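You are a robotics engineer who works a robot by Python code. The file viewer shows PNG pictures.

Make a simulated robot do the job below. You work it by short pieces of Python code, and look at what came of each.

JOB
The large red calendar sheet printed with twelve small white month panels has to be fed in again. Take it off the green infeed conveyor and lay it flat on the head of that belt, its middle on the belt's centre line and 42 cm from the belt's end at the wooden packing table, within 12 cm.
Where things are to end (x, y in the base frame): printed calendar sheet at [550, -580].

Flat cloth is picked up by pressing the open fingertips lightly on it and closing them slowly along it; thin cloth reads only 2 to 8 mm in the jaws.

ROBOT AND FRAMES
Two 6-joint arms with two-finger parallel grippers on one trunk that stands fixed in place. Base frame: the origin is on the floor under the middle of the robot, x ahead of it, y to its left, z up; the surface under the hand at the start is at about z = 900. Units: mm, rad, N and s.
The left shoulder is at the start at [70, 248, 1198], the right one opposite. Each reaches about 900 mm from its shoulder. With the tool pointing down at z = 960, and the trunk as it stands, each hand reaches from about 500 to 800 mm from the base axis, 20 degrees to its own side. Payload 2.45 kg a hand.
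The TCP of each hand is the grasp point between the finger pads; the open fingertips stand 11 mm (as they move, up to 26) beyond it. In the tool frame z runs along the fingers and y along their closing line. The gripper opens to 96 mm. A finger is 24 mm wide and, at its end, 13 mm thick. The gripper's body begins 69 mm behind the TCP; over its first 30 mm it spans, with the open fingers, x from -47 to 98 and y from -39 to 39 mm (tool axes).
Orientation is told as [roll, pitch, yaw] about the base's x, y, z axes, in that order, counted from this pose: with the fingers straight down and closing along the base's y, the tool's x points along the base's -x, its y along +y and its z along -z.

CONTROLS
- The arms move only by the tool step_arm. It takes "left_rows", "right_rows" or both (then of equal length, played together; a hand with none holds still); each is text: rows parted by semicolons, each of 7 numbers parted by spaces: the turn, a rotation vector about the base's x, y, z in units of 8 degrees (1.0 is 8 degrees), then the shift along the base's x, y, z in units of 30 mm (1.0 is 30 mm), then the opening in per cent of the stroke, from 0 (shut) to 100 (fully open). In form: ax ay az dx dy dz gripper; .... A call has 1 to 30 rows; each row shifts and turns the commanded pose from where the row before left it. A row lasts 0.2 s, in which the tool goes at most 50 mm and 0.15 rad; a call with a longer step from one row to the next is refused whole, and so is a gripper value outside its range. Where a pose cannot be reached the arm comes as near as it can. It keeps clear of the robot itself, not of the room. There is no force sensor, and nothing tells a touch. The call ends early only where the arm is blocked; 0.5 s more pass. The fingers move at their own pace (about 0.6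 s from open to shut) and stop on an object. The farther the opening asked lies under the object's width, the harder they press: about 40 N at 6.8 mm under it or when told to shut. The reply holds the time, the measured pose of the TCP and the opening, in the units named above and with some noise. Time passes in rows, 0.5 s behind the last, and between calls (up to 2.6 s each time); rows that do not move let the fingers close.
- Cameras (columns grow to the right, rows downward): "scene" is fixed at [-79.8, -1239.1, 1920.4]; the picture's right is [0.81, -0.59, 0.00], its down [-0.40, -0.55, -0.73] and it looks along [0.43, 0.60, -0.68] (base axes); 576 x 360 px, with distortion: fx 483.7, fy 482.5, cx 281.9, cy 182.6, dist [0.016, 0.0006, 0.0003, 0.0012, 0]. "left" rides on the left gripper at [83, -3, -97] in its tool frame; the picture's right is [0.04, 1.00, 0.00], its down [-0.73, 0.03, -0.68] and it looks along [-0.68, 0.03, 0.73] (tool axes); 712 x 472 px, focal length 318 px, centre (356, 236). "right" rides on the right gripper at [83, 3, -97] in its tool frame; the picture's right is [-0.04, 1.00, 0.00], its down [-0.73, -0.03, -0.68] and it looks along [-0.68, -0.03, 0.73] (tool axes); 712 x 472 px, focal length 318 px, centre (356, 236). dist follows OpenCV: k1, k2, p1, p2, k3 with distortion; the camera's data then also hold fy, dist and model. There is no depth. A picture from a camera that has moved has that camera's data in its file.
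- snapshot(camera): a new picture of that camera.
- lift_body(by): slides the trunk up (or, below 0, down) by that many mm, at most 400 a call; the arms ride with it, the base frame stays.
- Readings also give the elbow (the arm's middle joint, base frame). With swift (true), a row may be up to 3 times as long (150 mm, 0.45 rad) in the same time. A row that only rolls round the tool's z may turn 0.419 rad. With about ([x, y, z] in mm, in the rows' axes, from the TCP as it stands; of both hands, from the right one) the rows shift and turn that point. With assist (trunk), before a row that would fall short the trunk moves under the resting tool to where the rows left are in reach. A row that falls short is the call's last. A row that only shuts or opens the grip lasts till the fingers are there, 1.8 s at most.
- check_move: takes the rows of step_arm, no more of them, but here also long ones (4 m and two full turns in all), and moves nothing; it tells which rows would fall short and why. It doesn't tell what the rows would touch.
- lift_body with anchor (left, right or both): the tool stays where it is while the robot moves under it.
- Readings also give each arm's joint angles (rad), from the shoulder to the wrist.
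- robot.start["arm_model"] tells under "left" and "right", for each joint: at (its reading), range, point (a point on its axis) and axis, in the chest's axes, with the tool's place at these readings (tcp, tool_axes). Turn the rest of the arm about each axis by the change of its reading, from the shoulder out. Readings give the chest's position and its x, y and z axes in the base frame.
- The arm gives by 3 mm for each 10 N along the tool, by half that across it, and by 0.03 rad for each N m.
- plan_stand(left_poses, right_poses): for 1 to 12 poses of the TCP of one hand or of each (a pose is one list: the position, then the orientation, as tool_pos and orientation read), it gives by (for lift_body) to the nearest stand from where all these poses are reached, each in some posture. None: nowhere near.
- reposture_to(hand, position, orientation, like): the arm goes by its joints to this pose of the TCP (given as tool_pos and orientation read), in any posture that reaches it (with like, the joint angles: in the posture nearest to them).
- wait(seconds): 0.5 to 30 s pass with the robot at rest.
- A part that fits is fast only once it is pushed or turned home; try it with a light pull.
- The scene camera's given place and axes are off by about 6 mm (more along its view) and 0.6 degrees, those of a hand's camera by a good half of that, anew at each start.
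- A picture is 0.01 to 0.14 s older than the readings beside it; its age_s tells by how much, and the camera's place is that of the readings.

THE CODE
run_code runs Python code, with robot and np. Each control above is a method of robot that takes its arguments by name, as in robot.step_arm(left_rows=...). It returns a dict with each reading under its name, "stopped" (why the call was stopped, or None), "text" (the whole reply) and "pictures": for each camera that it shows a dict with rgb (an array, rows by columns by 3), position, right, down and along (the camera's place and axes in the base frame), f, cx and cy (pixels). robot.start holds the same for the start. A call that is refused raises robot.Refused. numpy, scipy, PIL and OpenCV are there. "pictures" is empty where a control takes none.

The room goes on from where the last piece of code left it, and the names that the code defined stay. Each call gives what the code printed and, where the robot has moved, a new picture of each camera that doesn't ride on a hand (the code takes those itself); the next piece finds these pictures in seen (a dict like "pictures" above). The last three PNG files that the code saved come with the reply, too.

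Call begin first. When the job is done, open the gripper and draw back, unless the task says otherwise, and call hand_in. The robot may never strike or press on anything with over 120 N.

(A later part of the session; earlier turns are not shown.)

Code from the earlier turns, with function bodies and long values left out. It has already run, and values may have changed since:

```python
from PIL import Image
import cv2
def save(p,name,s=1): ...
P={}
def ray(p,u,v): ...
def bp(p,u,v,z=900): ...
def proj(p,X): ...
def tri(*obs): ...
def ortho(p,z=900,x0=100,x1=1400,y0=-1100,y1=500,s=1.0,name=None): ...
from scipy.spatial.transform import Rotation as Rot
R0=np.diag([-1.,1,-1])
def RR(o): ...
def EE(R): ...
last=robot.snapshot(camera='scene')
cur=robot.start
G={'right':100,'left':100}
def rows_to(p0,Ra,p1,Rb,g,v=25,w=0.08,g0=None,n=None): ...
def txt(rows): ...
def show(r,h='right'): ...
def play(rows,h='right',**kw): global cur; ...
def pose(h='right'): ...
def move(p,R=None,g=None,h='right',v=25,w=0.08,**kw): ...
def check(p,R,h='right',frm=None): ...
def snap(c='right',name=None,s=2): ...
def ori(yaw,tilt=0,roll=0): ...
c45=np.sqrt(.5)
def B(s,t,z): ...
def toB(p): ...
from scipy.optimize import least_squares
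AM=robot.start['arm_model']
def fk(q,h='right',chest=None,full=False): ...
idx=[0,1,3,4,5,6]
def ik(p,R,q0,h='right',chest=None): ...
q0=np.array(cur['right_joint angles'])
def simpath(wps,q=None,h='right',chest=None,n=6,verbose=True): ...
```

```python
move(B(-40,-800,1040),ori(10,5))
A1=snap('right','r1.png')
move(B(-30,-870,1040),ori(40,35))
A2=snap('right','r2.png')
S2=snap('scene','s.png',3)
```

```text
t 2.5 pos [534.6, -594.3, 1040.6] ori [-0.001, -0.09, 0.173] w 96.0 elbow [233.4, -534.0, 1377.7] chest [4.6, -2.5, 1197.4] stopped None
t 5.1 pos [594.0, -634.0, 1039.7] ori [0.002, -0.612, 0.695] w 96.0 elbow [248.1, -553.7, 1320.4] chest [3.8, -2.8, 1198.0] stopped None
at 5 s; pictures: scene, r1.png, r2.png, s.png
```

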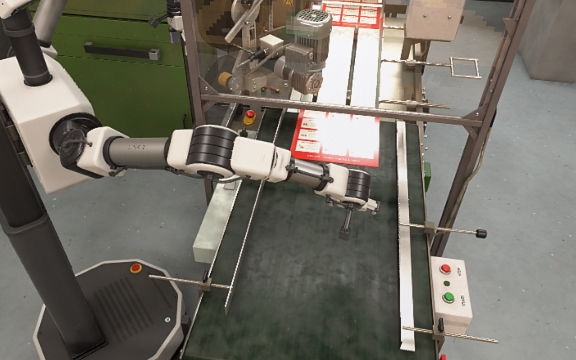

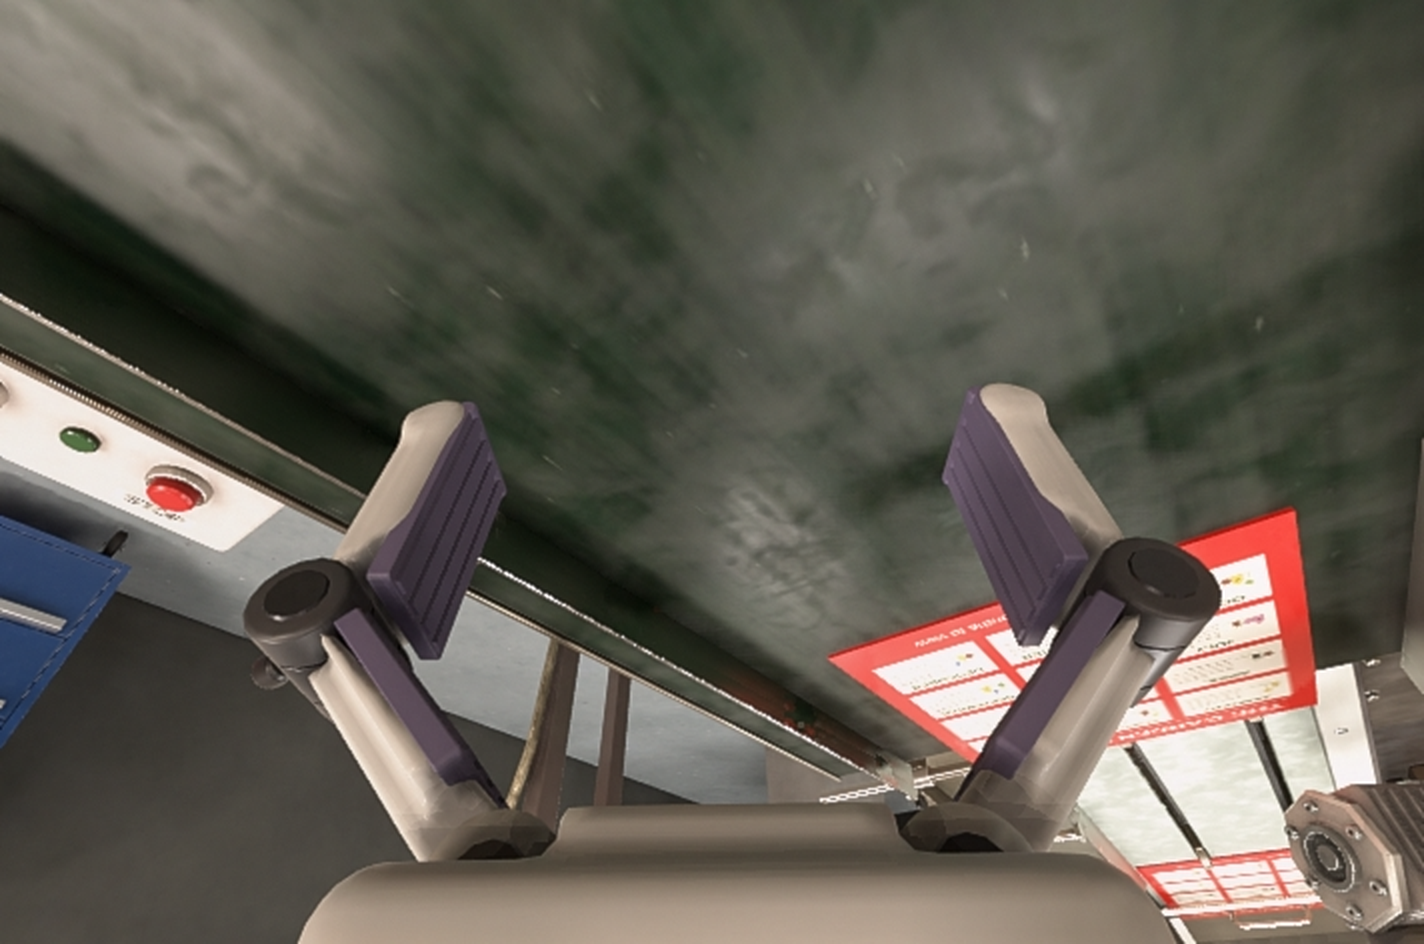

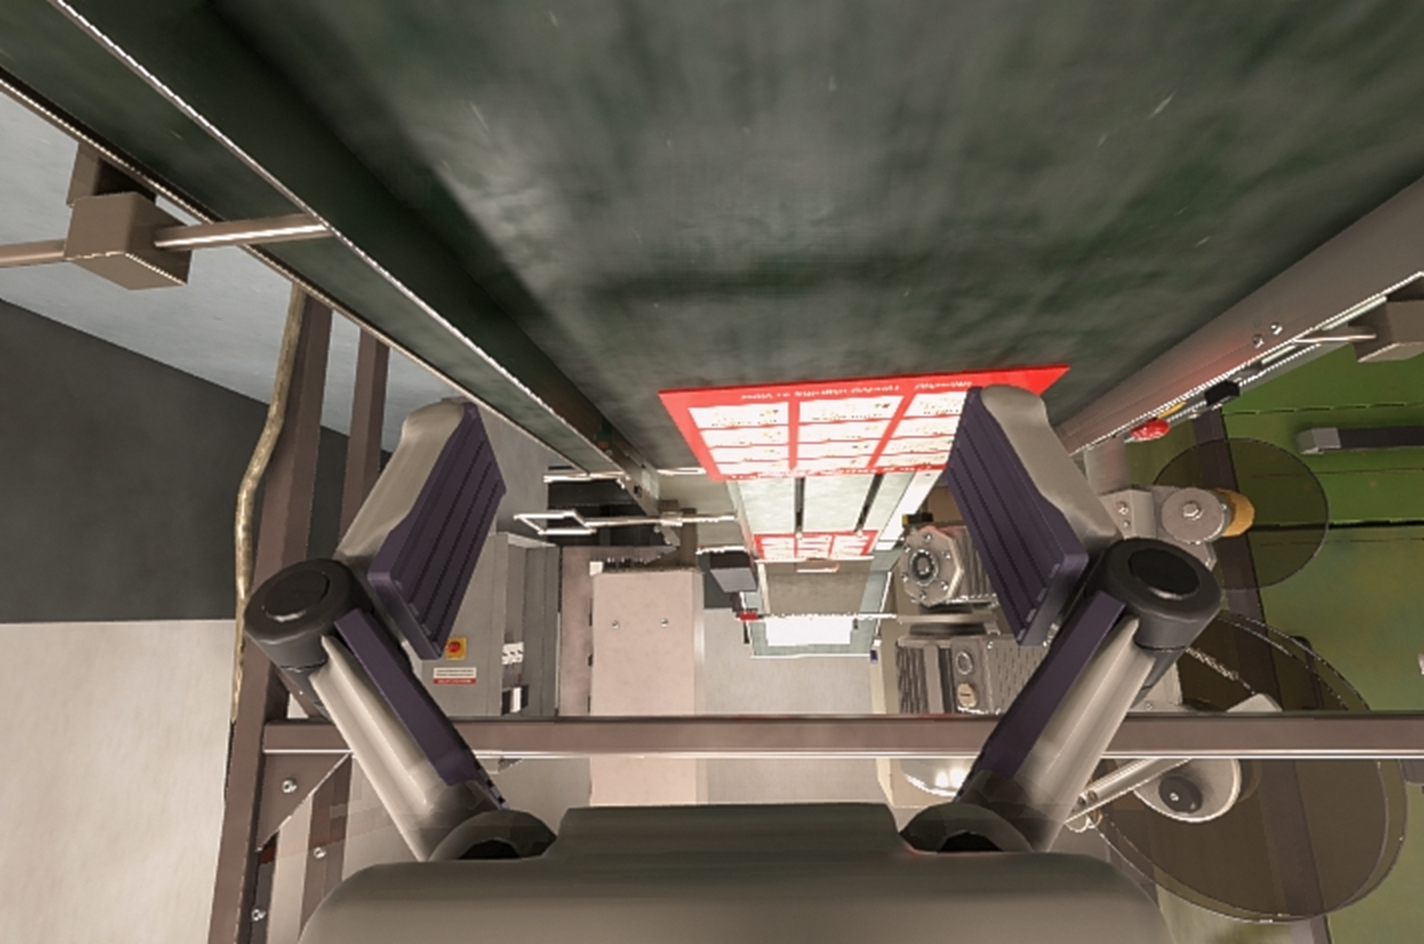

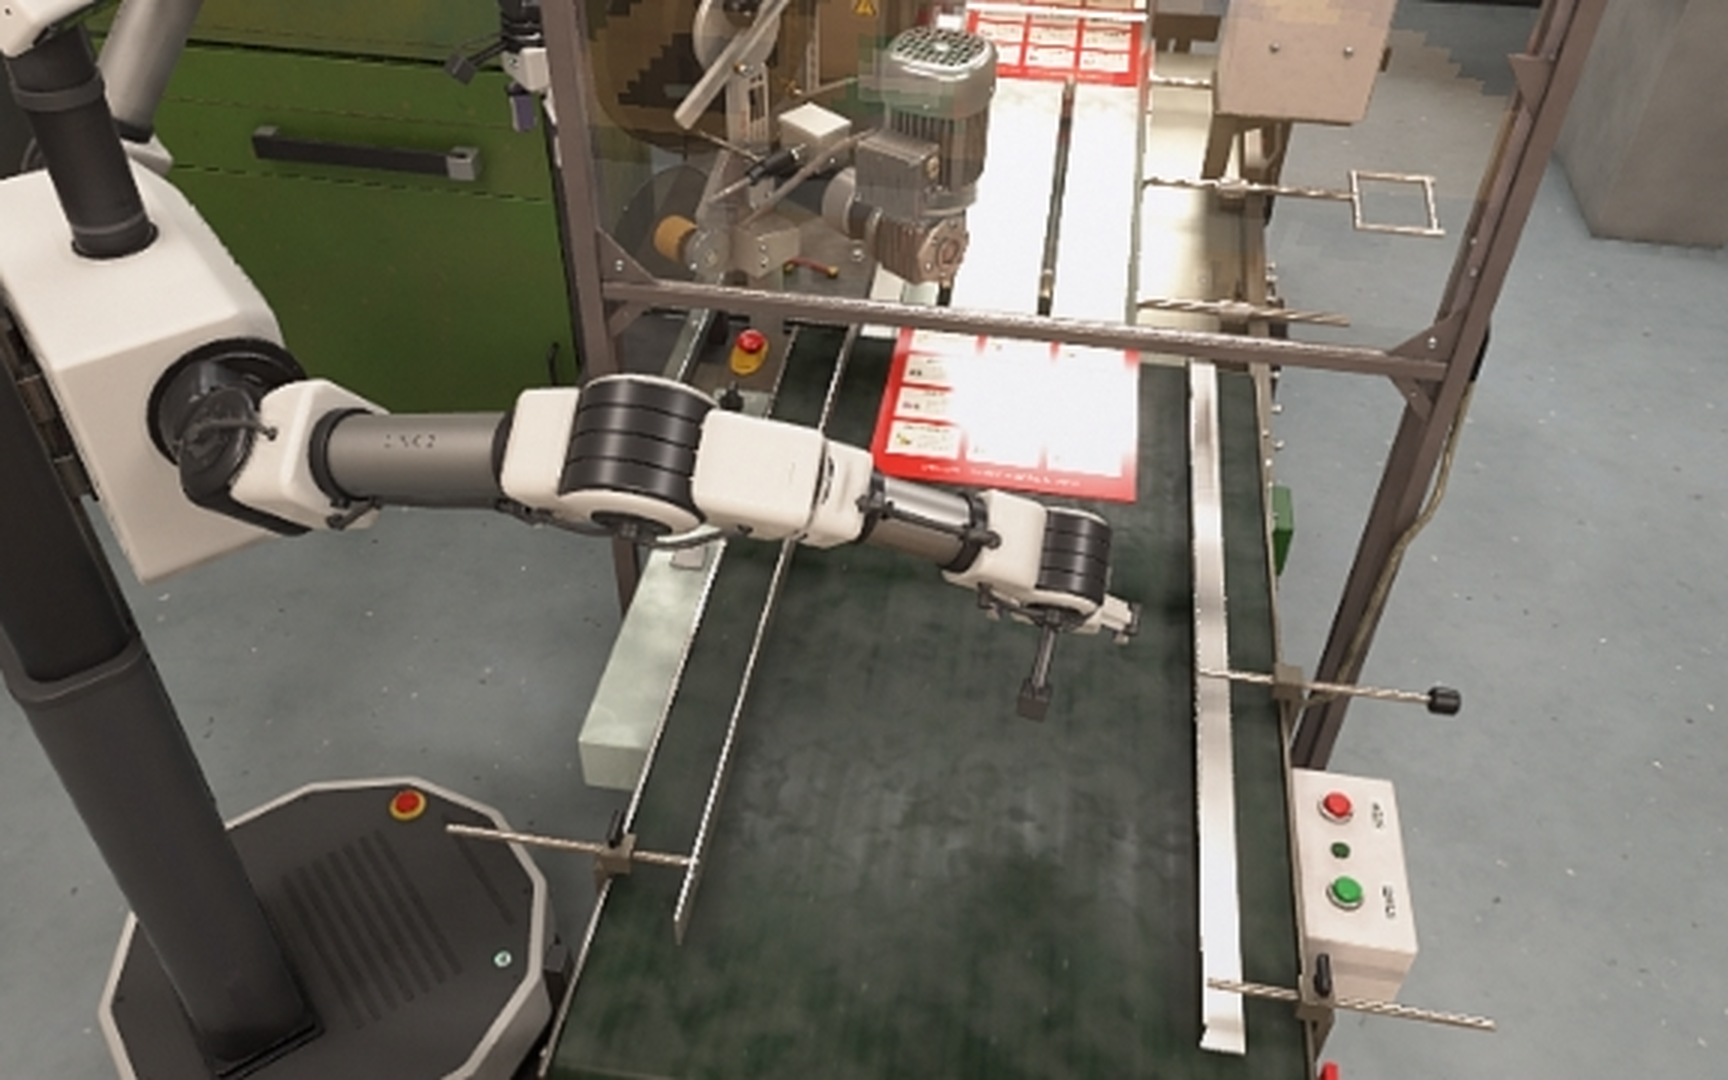

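```python
def T(*obs):
    X,e=tri(*[(p,(u+.5)/s-.5,(v+.5)/s-.5) for p,u,v,s in obs]);return X,toB(X),e
print('bolt',T((S2,1432,343,3),(A2,289,785,2)))
print('bar end',T((S2,1443,366,3),(A2,263,750,2)))
print('nr',T((A1,828,657,2),(A2,658,391,2),(P['right'],803,740,2)))
print('nr+S',T((A1,828,657,2),(A2,658,391,2),(P['right'],803,740,2),(S2,1135,501,3)))
print('nl',T((A1,1293,507,2),(A2,1069,366,2)))
print('nl+S',T((A1,1293,507,2),(A2,1069,366,2),(S2,866,472,3)))
print('fl',T((A1,1317,704,2),(P['right'],1312,746,2)))
print('clamp',T((S2,1197,672,3),(A2,328,230,2)))
print('estop',T((S2,750,342,3),(A2,1150,430,2)))
print('gear',T((S2,946,258,3),(A2,926,566,2),(A1,1330,858,2)))
# the bar: plane through A2 camera and bar's line, hit by scene rays
def plane(p,a,b,s=2):
    o,d1=ray(p,a[0]/s,a[1]/s);o,d2=ray(p,b[0]/s,b[1]/s);n=np.cross(d1,d2);return o,n/np.linalg.norm(n)
def hit(p,u,v,pl,s=3):
    o,d=ray(p,u/s,v/s);return o+d*((pl[0]-o)@pl[1])/(d@pl[1])
pl=plane(A2,(263,750),(1400,752))
for u,v in [(610,289),(800,305),(1000,322),(1200,342),(1440,366)]: print(toB(hit(S2,u,v,pl)))
pl=plane(A2,(263,724),(1400,715))
for u,v in [(610,302),(800,320),(1000,339),(1200,358),(1440,381)]: print(toB(hit(S2,u,v,pl)))
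```

```text
bolt (array([ 984.6, -662.4, 1167.6]), array([  227.8, -1164.6,  1167.6]), [2.4, 2.4])
bar end (array([ 991.7, -676.4, 1146.9]), array([  223. , -1179.5,  1146.9]), [1.8, 1.8])
nr (array([ 884.4, -457.6,  909.3]), array([ 301.8, -948.9,  909.3]), [0.4, 2.1, 1.8])
nr+S (array([ 859. , -467.2,  917.4]), array([ 277. , -937.8,  917.4]), [4.8, 5.6, 8.4, 10.7])
nl (array([ 671.4, -253.4,  911.5]), array([ 295.6, -653.9,  911.5]), [0.1, 0.1])
nl+S (array([ 659.4, -266.8,  915.5]), array([ 277.6, -654.9,  915.5]), [5.6, 6.5, 11.3])
fl (array([913.9, -13.5, 911.3]), array([ 636.7, -655.8,  911.3]), [0.4, 0.4])
clamp (array([ 696.9, -700.5,  954.2]), array([  -2.5, -988.1,  954.2]), [7.0, 7.0])
estop (array([704.3,  36. , 897.8]), array([ 523.5, -472.6,  897.8]), [10.6, 10.6])
gear (array([ 871.8, -132. , 1035. ]), array([ 523.1, -709.8, 1035. ]), [9.2, 7.8, 3.6])
[ 220.2 -402.3 1149.6]
[ 222.2 -589.3 1149.5]
[ 224.  -780.3 1149.2]
[ 221.7 -965.3 1148.2]
[  218.9 -1178.4  1147. ]
[ 223.4 -399.4 1132.4]
[ 222.2 -588.9 1132.4]
[ 220.8 -781.8 1132.3]
[ 219.3 -967.9 1132.2]
[  217.1 -1182.2  1132. ]
at 5 s; pictures: none, as the robot has not moved
```

```python
Rz180=np.diag([-1.,-1,1])
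def oriU(yaw,tilt): return ori(yaw,tilt)@Rz180
p0,Ra=pose()
for sgn in [1,-1]:
    Rm=Ra@Rot.from_euler('z',sgn*np.pi/2).as_matrix()
    print(sgn,ik(p0,Rm,np.array(cur['right_joint angles'])))
print(cur['right_joint angles'])
F={}
for g in [100,80,60,40,20,0]:
    play([[0,0,0,0,0,0,g]]*2)
    F[g]=(snap('right'),cur['right_gripper_width'],pose())
ims=[cv2.resize(F[g][0]['rgb'][140:400,130:590],None,fx=2,fy=2,interpolation=cv2.INTER_CUBIC) for g in F]
Image.fromarray(np.vstack([np.hstack(ims[i:i+2]) for i in (0,2,4)])).save('f.png')
```

```text
1 (array([ 2.28991248,  0.9462451 ,  0.        ,  1.0053154 ,  0.0561407 ,
       -1.00144409,  0.02847498]), np.float64(2.3150341998729425e-13))
-1 (array([ 2.37976709,  0.97000864,  0.        ,  1.10572975, -0.06953968,
       -0.9298901 , -3.00197   ]), np.float64(17.57212996825201))
[2.32, 0.96, 0.0, 1.03, 0.026, -0.99, -1.531]
t 5.7 pos [594.0, -634.3, 1040.1] ori [0.002, -0.612, 0.693] w 96.0 elbow [248.1, -553.7, 1320.4] chest [3.8, -2.8, 1198.0] stopped None
t 6.4 pos [594.1, -634.5, 1039.5] ori [0.004, -0.612, 0.693] w 76.9 elbow [249.8, -555.5, 1321.5] chest [3.8, -2.8, 1198.0] stopped None
t 7.2 pos [595.5, -635.4, 1039.7] ori [0.006, -0.613, 0.692] w 58.0 elbow [249.8, -555.5, 1321.5] chest [3.8, -2.8, 1198.0] stopped None
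t 8.0 pos [595.1, -635.3, 1039.6] ori [-0.002, -0.615, 0.699] w 37.8 elbow [248.9, -555.7, 1319.7] chest [4.0, -2.8, 1198.0] stopped None
t 8.8 pos [595.3, -635.5, 1039.9] ori [-0.001, -0.613, 0.697] w 19.0 elbow [246.2, -557.6, 1321.3] chest [3.8, -2.8, 1198.0] stopped None
t 9.8 pos [595.4, -635.7, 1039.4] ori [0.001, -0.613, 0.697] w 0.0 elbow [246.2, -557.6, 1321.3] chest [3.8, -2.8, 1198.0] stopped None
at 10 s; pictures: scene, f.png
```

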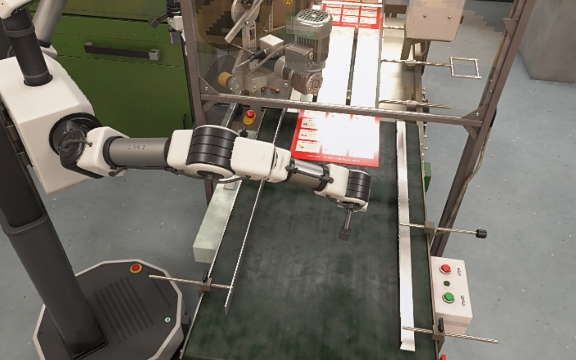

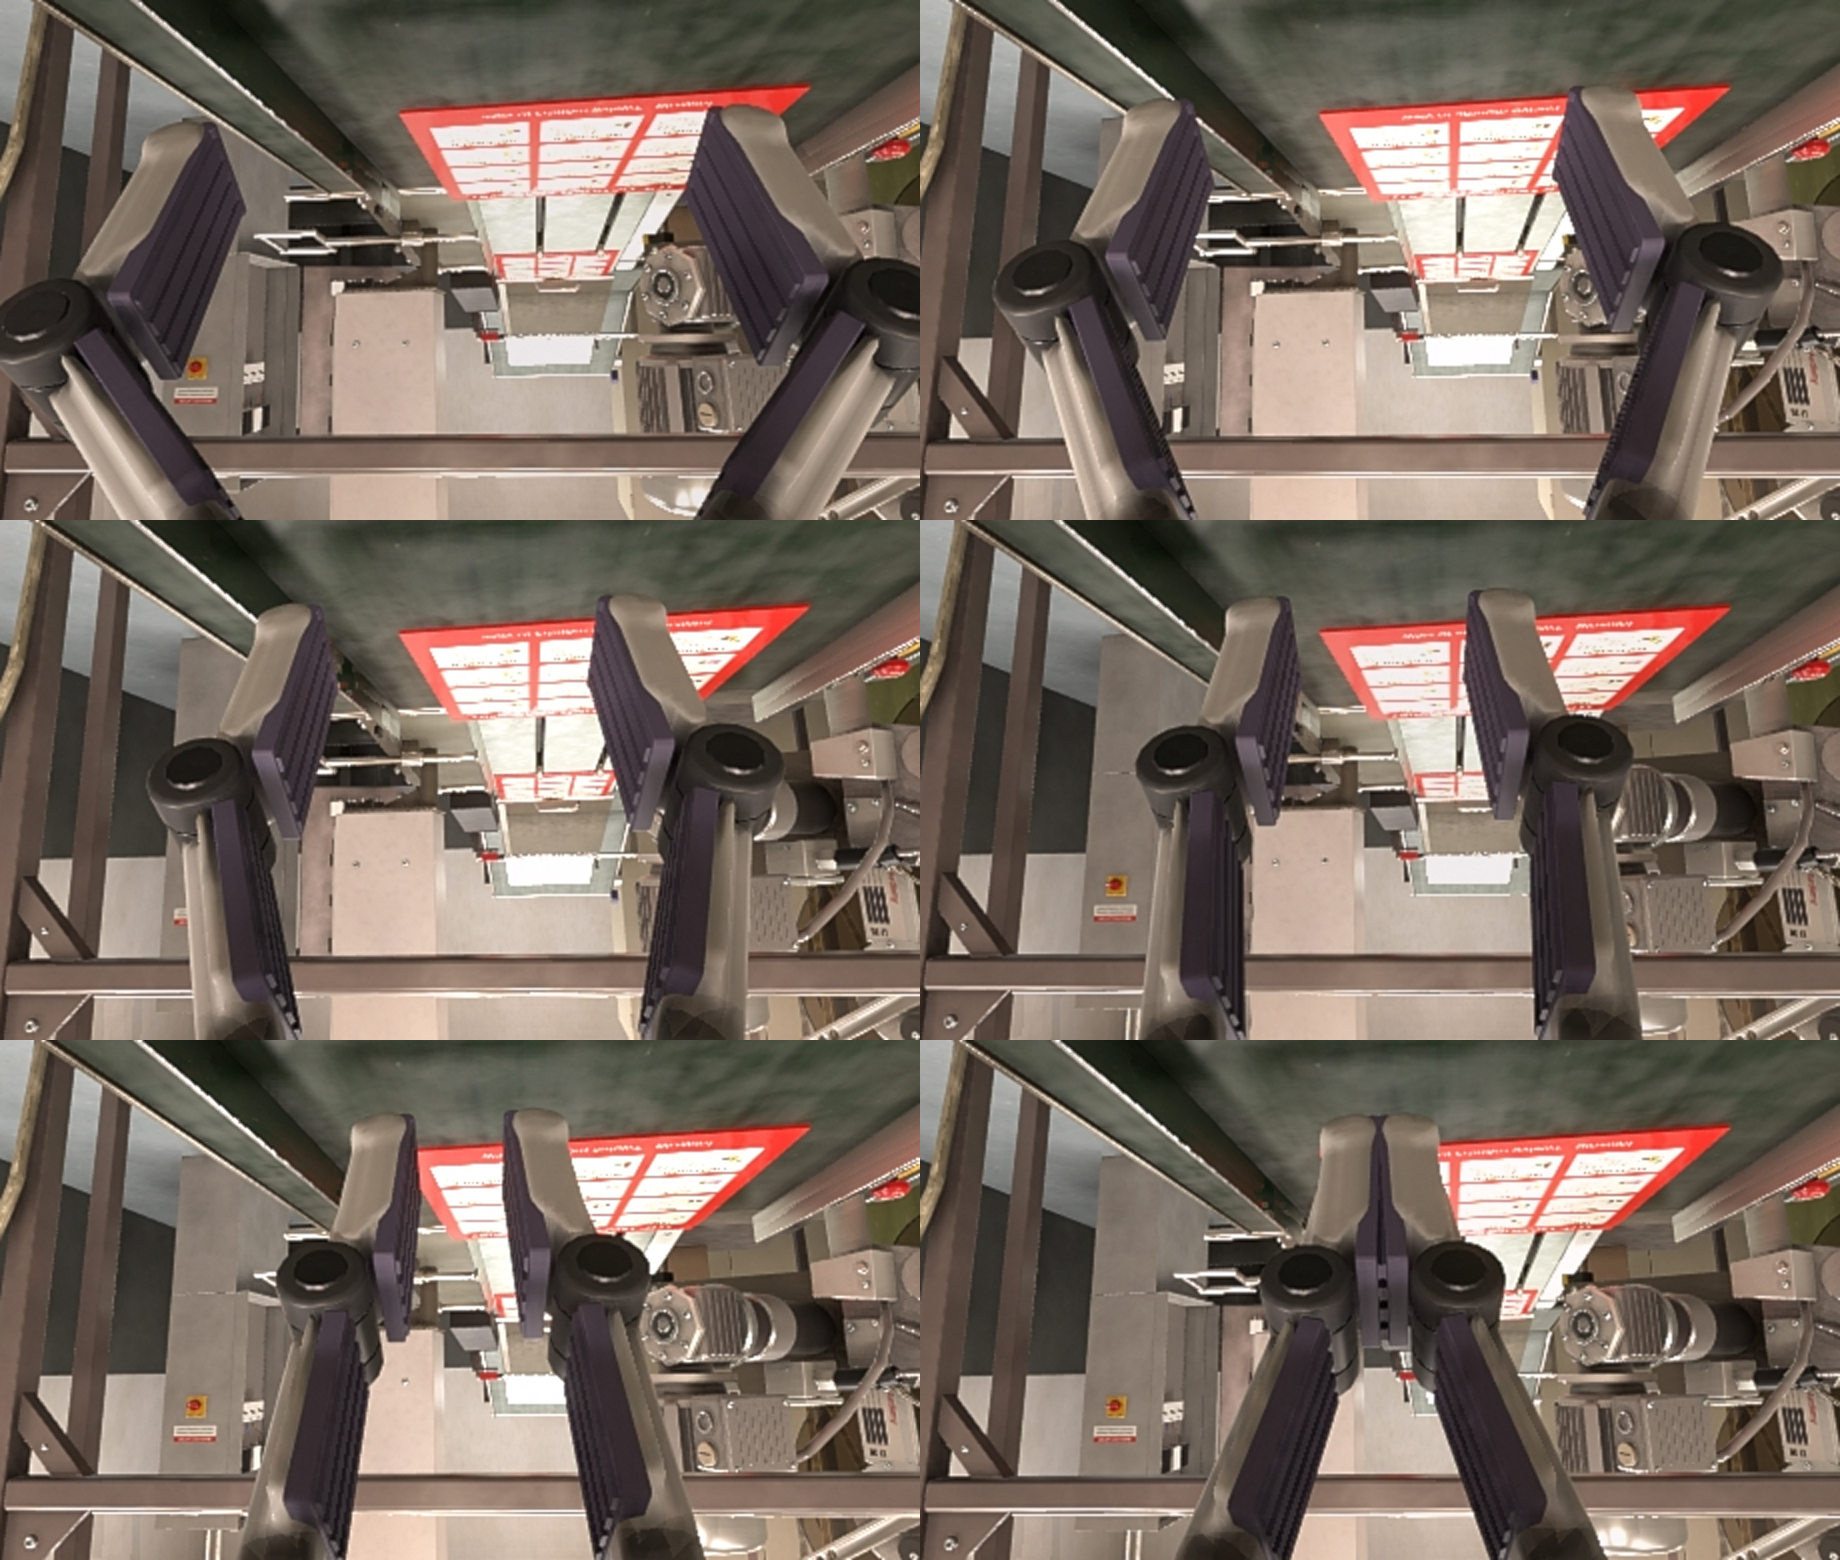

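```python
tips={100:[(212,123),(714,107)],80:[(1187-920,99),(1576-920,87)],60:[(316,605-520),(604,596-520)],40:[(1285-920,597-520),(1474-920,590-520)],20:[(408,1114-1040),(511,1110-1040)],0:[(1376-920,1116-1040),(1382-920,1116-1040)]}
for g in tips:
    p,w,(pp,Rt)=F[g];out=[]
    for u,v in tips[g]:
        o,d=ray(p,130+(u+.5)/2-.5,140+(v+.5)/2-.5);o=Rt.T@(o-pp);d=Rt.T@d
        out.append((o+d*(11-o[0])/d[0]).round(1))
    print(g,w,out,(out[0][2]+out[1][2])/2)
p0,Ra=pose()
move(p0,Ra@Rot.from_euler('z',np.pi/2).as_matrix(),g=70,w=0.13)
move(p0,oriU(42,38),g=70,w=0.13)
print(cur['right_joint angles'])
A3=snap('right','r1.png')
simpath([(B(100,-800,1000),oriU(45,52)),(B(335,-800,945),oriU(45,52))])
```

```text
100 96.0 [array([ 11. , -47.5,   2.8]), array([11. , 49.3,  2.4])] 2.5999999999999996
80 76.9 [array([ 11. , -38.3,  10.3]), array([11. , 40.1,  9.7])] 10.0
60 58.0 [array([ 11. , -26.6,  14.5]), array([11. , 32.9, 14.3])] 14.4
40 37.8 [array([ 11. , -18.6,  19.1]), array([11. , 21.5, 19.3])] 19.200000000000003
20 19.0 [array([11. , -9.4, 19.6]), array([11. , 12.6, 19.8])] 19.700000000000003
0 0.0 [array([11. ,  1.7, 17.3]), array([11. ,  3. , 17.2])] 17.25
t 12.9 pos [595.5, -635.2, 1039.6] ori [0.611, 0.008, -0.867] w 66.8 elbow [253.9, -555.5, 1321.8] chest [3.9, -2.7, 1198.0] stopped None
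t 16.3 pos [594.8, -633.9, 1038.5] ori [0.0, 0.652, -2.413] w 66.8 elbow [251.0, -556.5, 1316.4] chest [3.9, -2.9, 1198.0] stopped None
[2.299, 0.965, 0.0, 1.005, 0.089, -1.023, 1.538]
[  -8.3 -854.5 1036. ] [ 2.3   0.96  0.    1.08  0.14 -0.96  1.5 ] 0.0 elb [-215.5 -571.6 1319.9] wr [-140.8 -848.1 1194.4]
[  13.3 -843.6 1028.8] [ 2.3   0.95  0.    1.14  0.22 -0.91  1.45] 0.0 elb [-211.1 -572.1 1321.5] wr [-125.8 -838.4 1181.4]
[  35.  -832.7 1021.6] [ 2.29  0.93  0.    1.2   0.3  -0.86  1.39] 0.0 elb [-204.4 -573.4 1322.4] wr [-110.4 -828.7 1168.2]
[  56.7 -821.8 1014.4] [ 2.26  0.91  0.    1.24  0.41 -0.82  1.31] 0.0 elb [-195.2 -575.2 1322.8] wr [ -94.9 -819.1 1154.8]
[  78.3 -810.9 1007.2] [ 2.24  0.88  0.    1.29  0.53 -0.79  1.22] 0.0 elb [-183.7 -577.3 1322.5] wr [ -79.  -809.5 1141.1]
[ 100. -800. 1000.] [ 2.21  0.84  0.    1.32  0.66 -0.78  1.11] 0.0 elb [-170.  -579.7 1321.4] wr [ -62.8 -800.  1127.2]
[ 139.2 -800.   990.8] [ 2.13  0.74  0.    1.28  0.81 -0.78  1.07] 0.0 elb [-127.7 -583.4 1318.1] wr [ -23.7 -800.  1118. ]
[ 178.3 -800.   981.7] [ 2.05  0.64  0.    1.23  0.93 -0.79  1.05] 0.0 elb [ -87.4 -583.9 1310. ] wr [  15.5 -800.  1108.8]
[ 217.5 -800.   972.5] [ 1.98  0.55  0.    1.16  1.02 -0.8   1.06] 0.0 elb [ -49.9 -581.5 1297.4] wr [  54.7 -800.  1099.7]
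[ 256.7 -800.   963.3] [ 1.91  0.47  0.    1.06  1.08 -0.81  1.1 ] 0.0 elb [ -15.6 -576.8 1280.2] wr [  93.8 -800.  1090.5]
[ 295.8 -800.   954.2] [ 1.83  0.39  0.    0.94  1.12 -0.82  1.17] 0.0 elb [  15.2 -570.2 1257.6] wr [ 133.  -800.  1081.3]
[ 335. -800.  945.] [ 1.74  0.32  0.    0.78  1.12 -0.84  1.28] 0.0 elb [  42.2 -561.8 1227.5] wr [ 172.2 -800.  1072.2]
at 16 s; pictures: scene, r1.png
```

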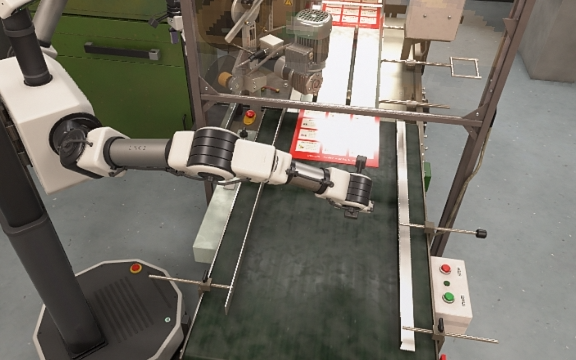

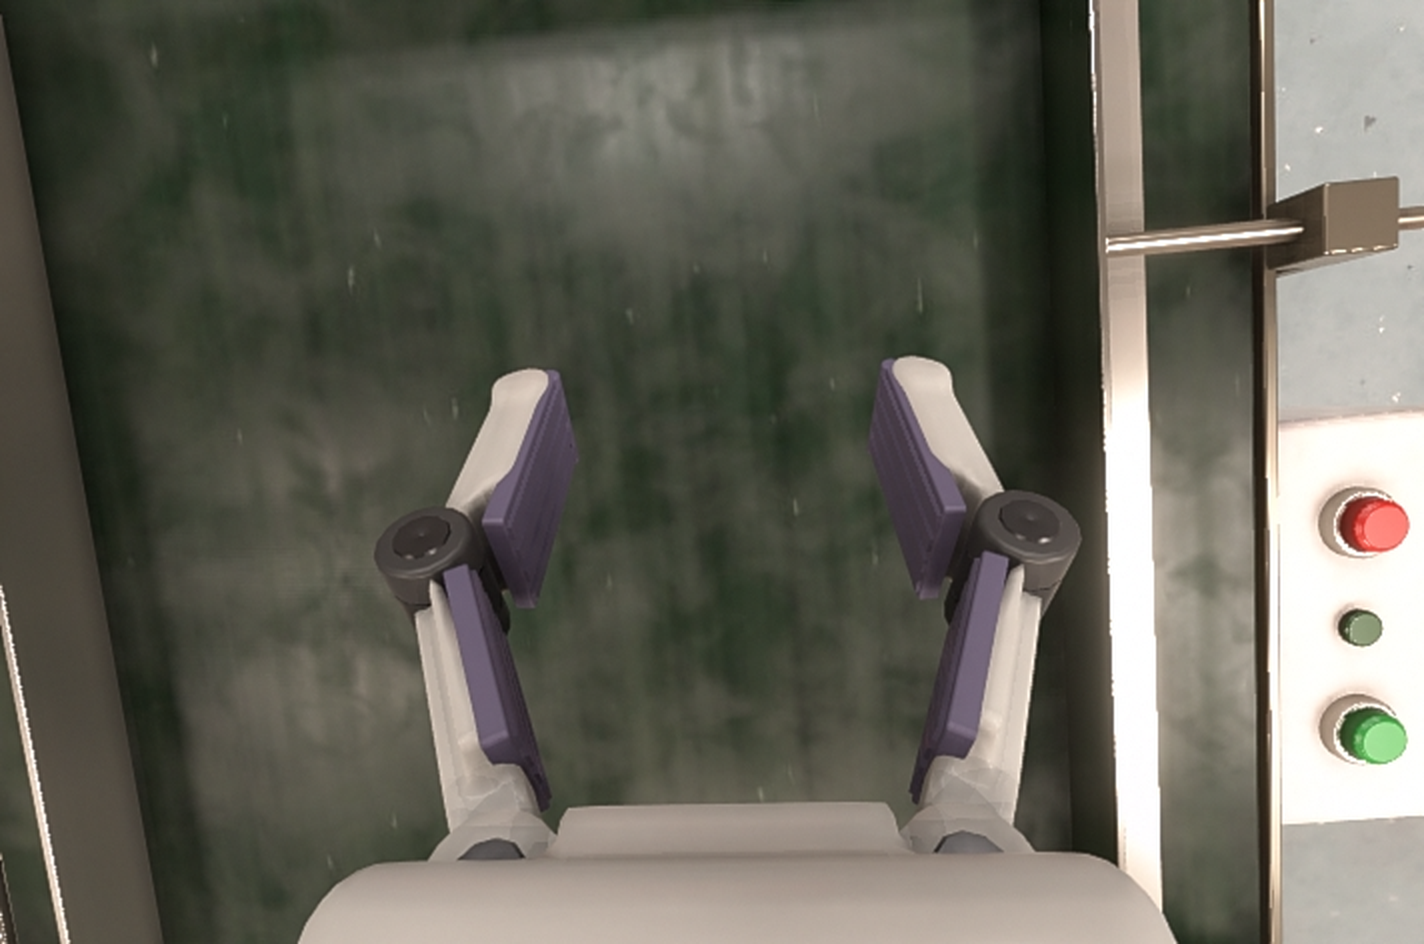

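```python
move(B(90,-800,975),oriU(45,52),g=70)
A4=snap('right','r1.png')
move(B(160,-800,955),oriU(45,52),g=70,v=20)
A5=snap('right','r2.png')
S3=snap('scene','s.png',3)
```

```text
t 18.3 pos [627.4, -502.9, 976.1] ori [0.002, 0.913, -2.355] w 66.8 elbow [286.0, -537.3, 1309.7] chest [4.0, -2.5, 1198.0] stopped None
t 20.1 pos [681.4, -453.1, 955.8] ori [-0.004, 0.91, -2.355] w 66.8 elbow [348.7, -483.5, 1295.3] chest [4.6, -2.0, 1198.0] stopped None
at 20 s; pictures: scene, r1.png, r2.png, s.png
```

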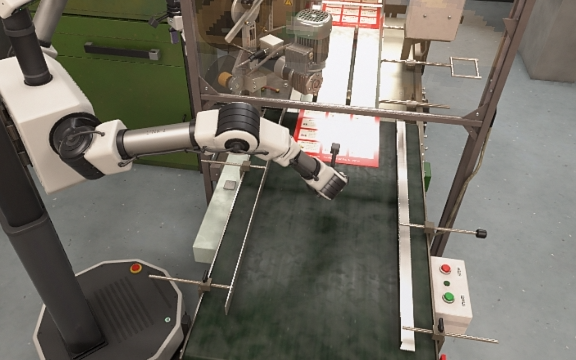

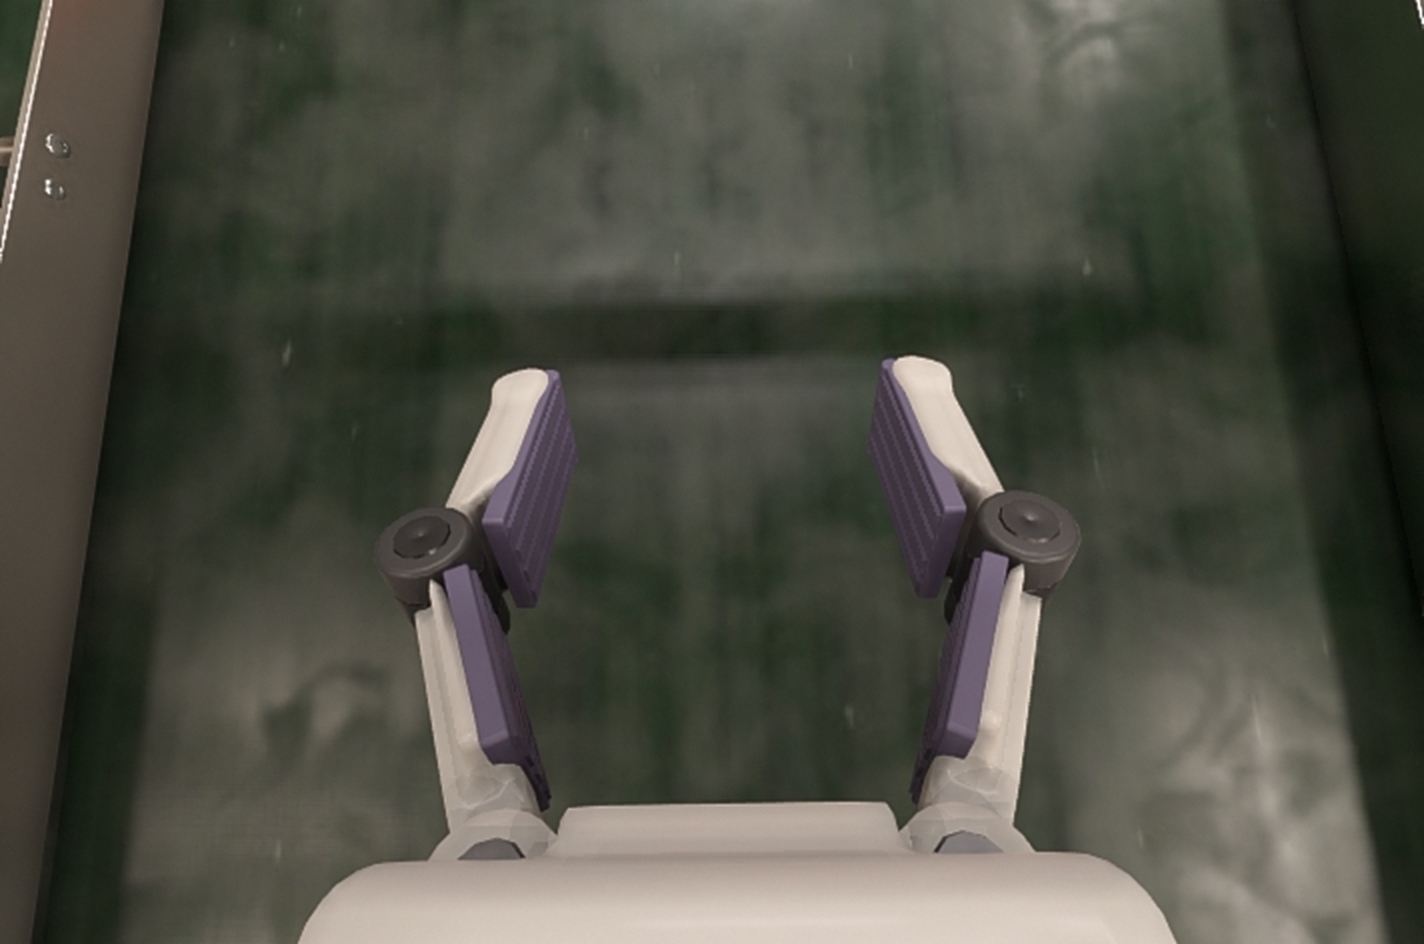

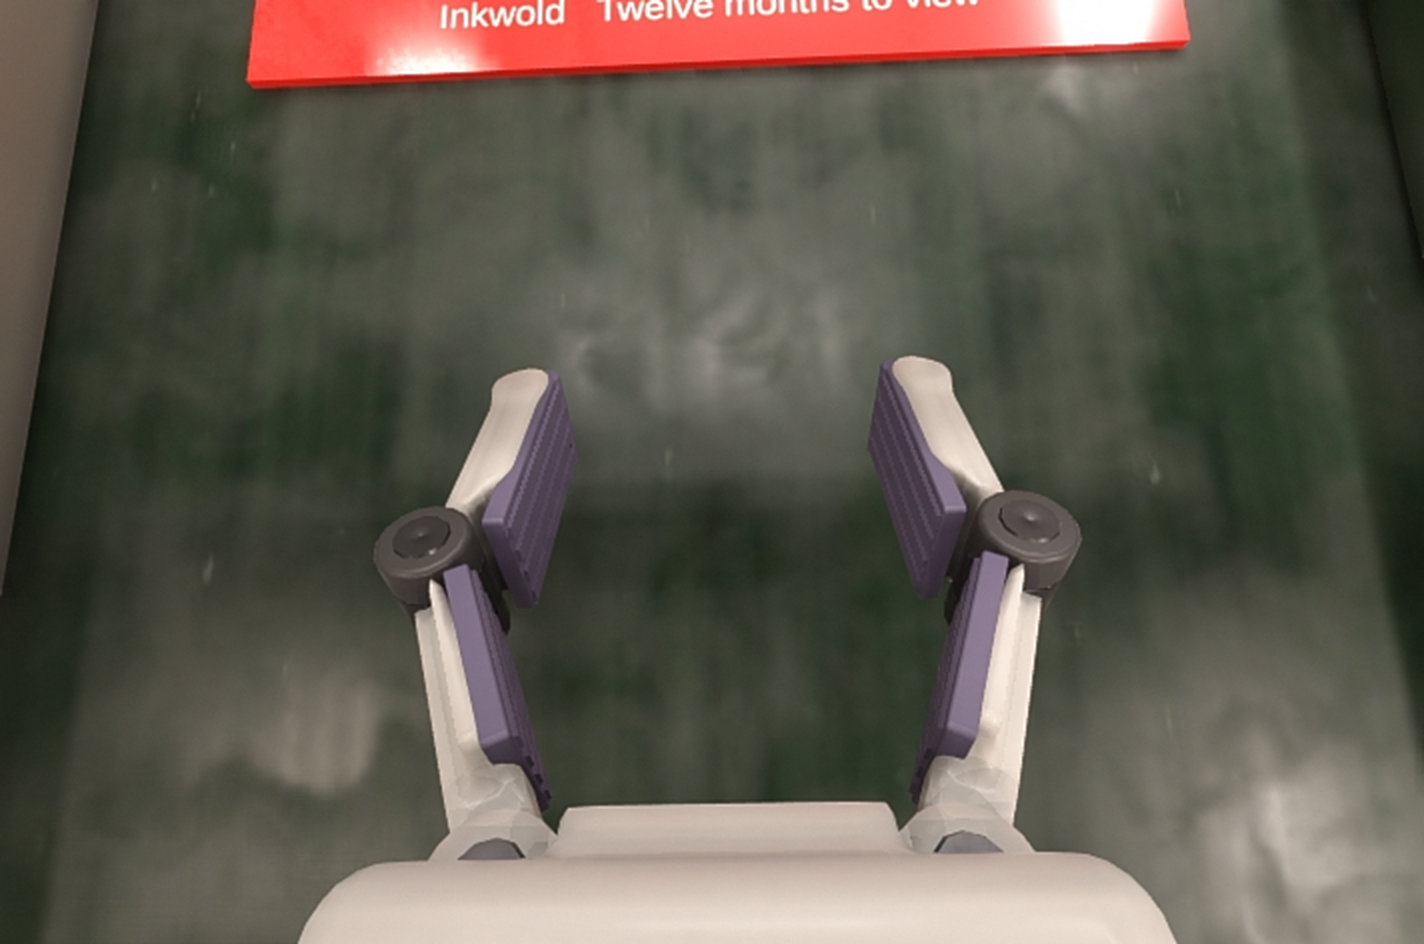

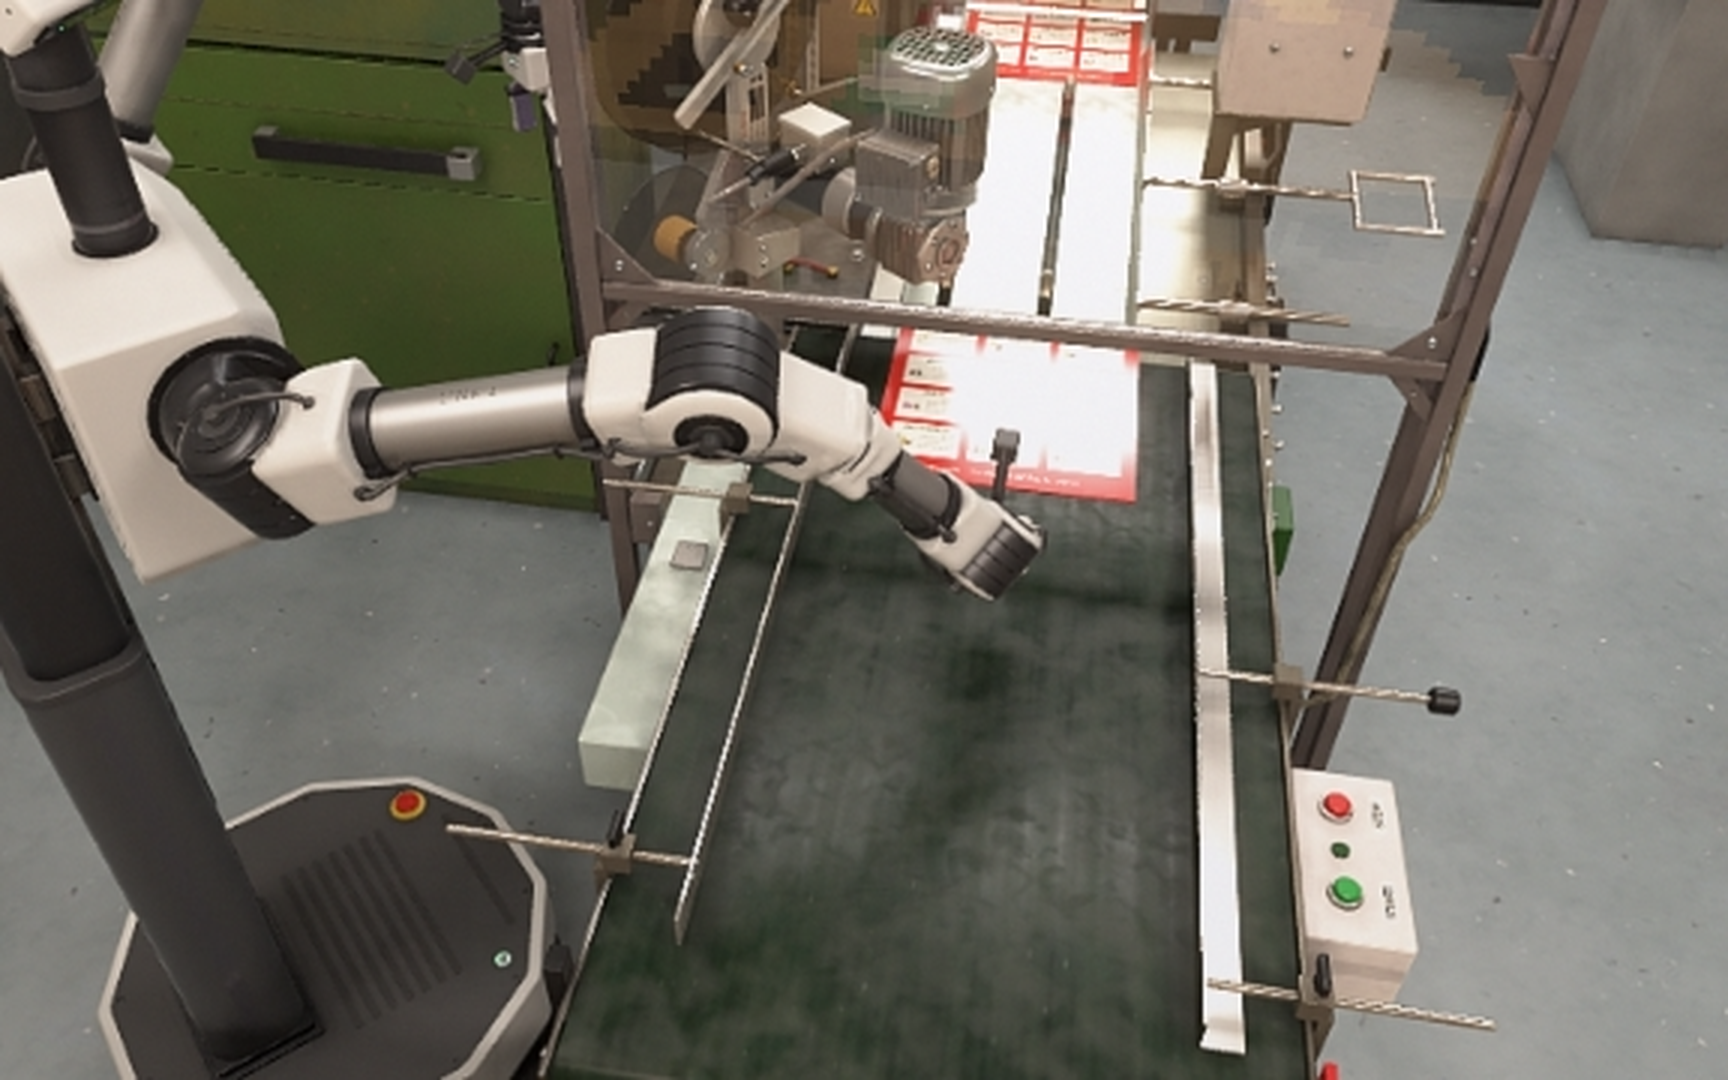

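```python
print('nl',T((A5,247,80,2),(A1,1293,507,2),(A2,1069,366,2)))
print('nr',T((A5,1189,40,2),(A1,828,657,2),(A2,658,391,2)))
move(B(225,-800,950),oriU(45,52),g=70,v=15)
A6=snap('right','r1.png')
move(B(280,-800,950),oriU(45,52),g=70,v=15)
A7=snap('right','r2.png')
S3=snap('scene','s.png',3)
```

```text
nl (array([ 671. , -255.9,  911.4]), array([ 293.5, -655.4,  911.4]), [2.6, 1.6, 1.0])
nr (array([ 875.4, -461.6,  911.7]), array([ 292.6, -945.4,  911.7]), [1.5, 2.6, 1.5])
t 21.5 pos [723.9, -406.2, 948.3] ori [0.007, 0.904, -2.355] w 66.8 elbow [383.3, -442.0, 1286.8] chest [4.8, -2.0, 1198.0] stopped None
t 22.9 pos [763.9, -367.0, 949.6] ori [-0.003, 0.904, -2.358] w 66.8 elbow [404.4, -405.6, 1271.9] chest [4.9, -1.6, 1198.0] stopped None
at 23 s; pictures: scene, r1.png, r2.png, s.png
```

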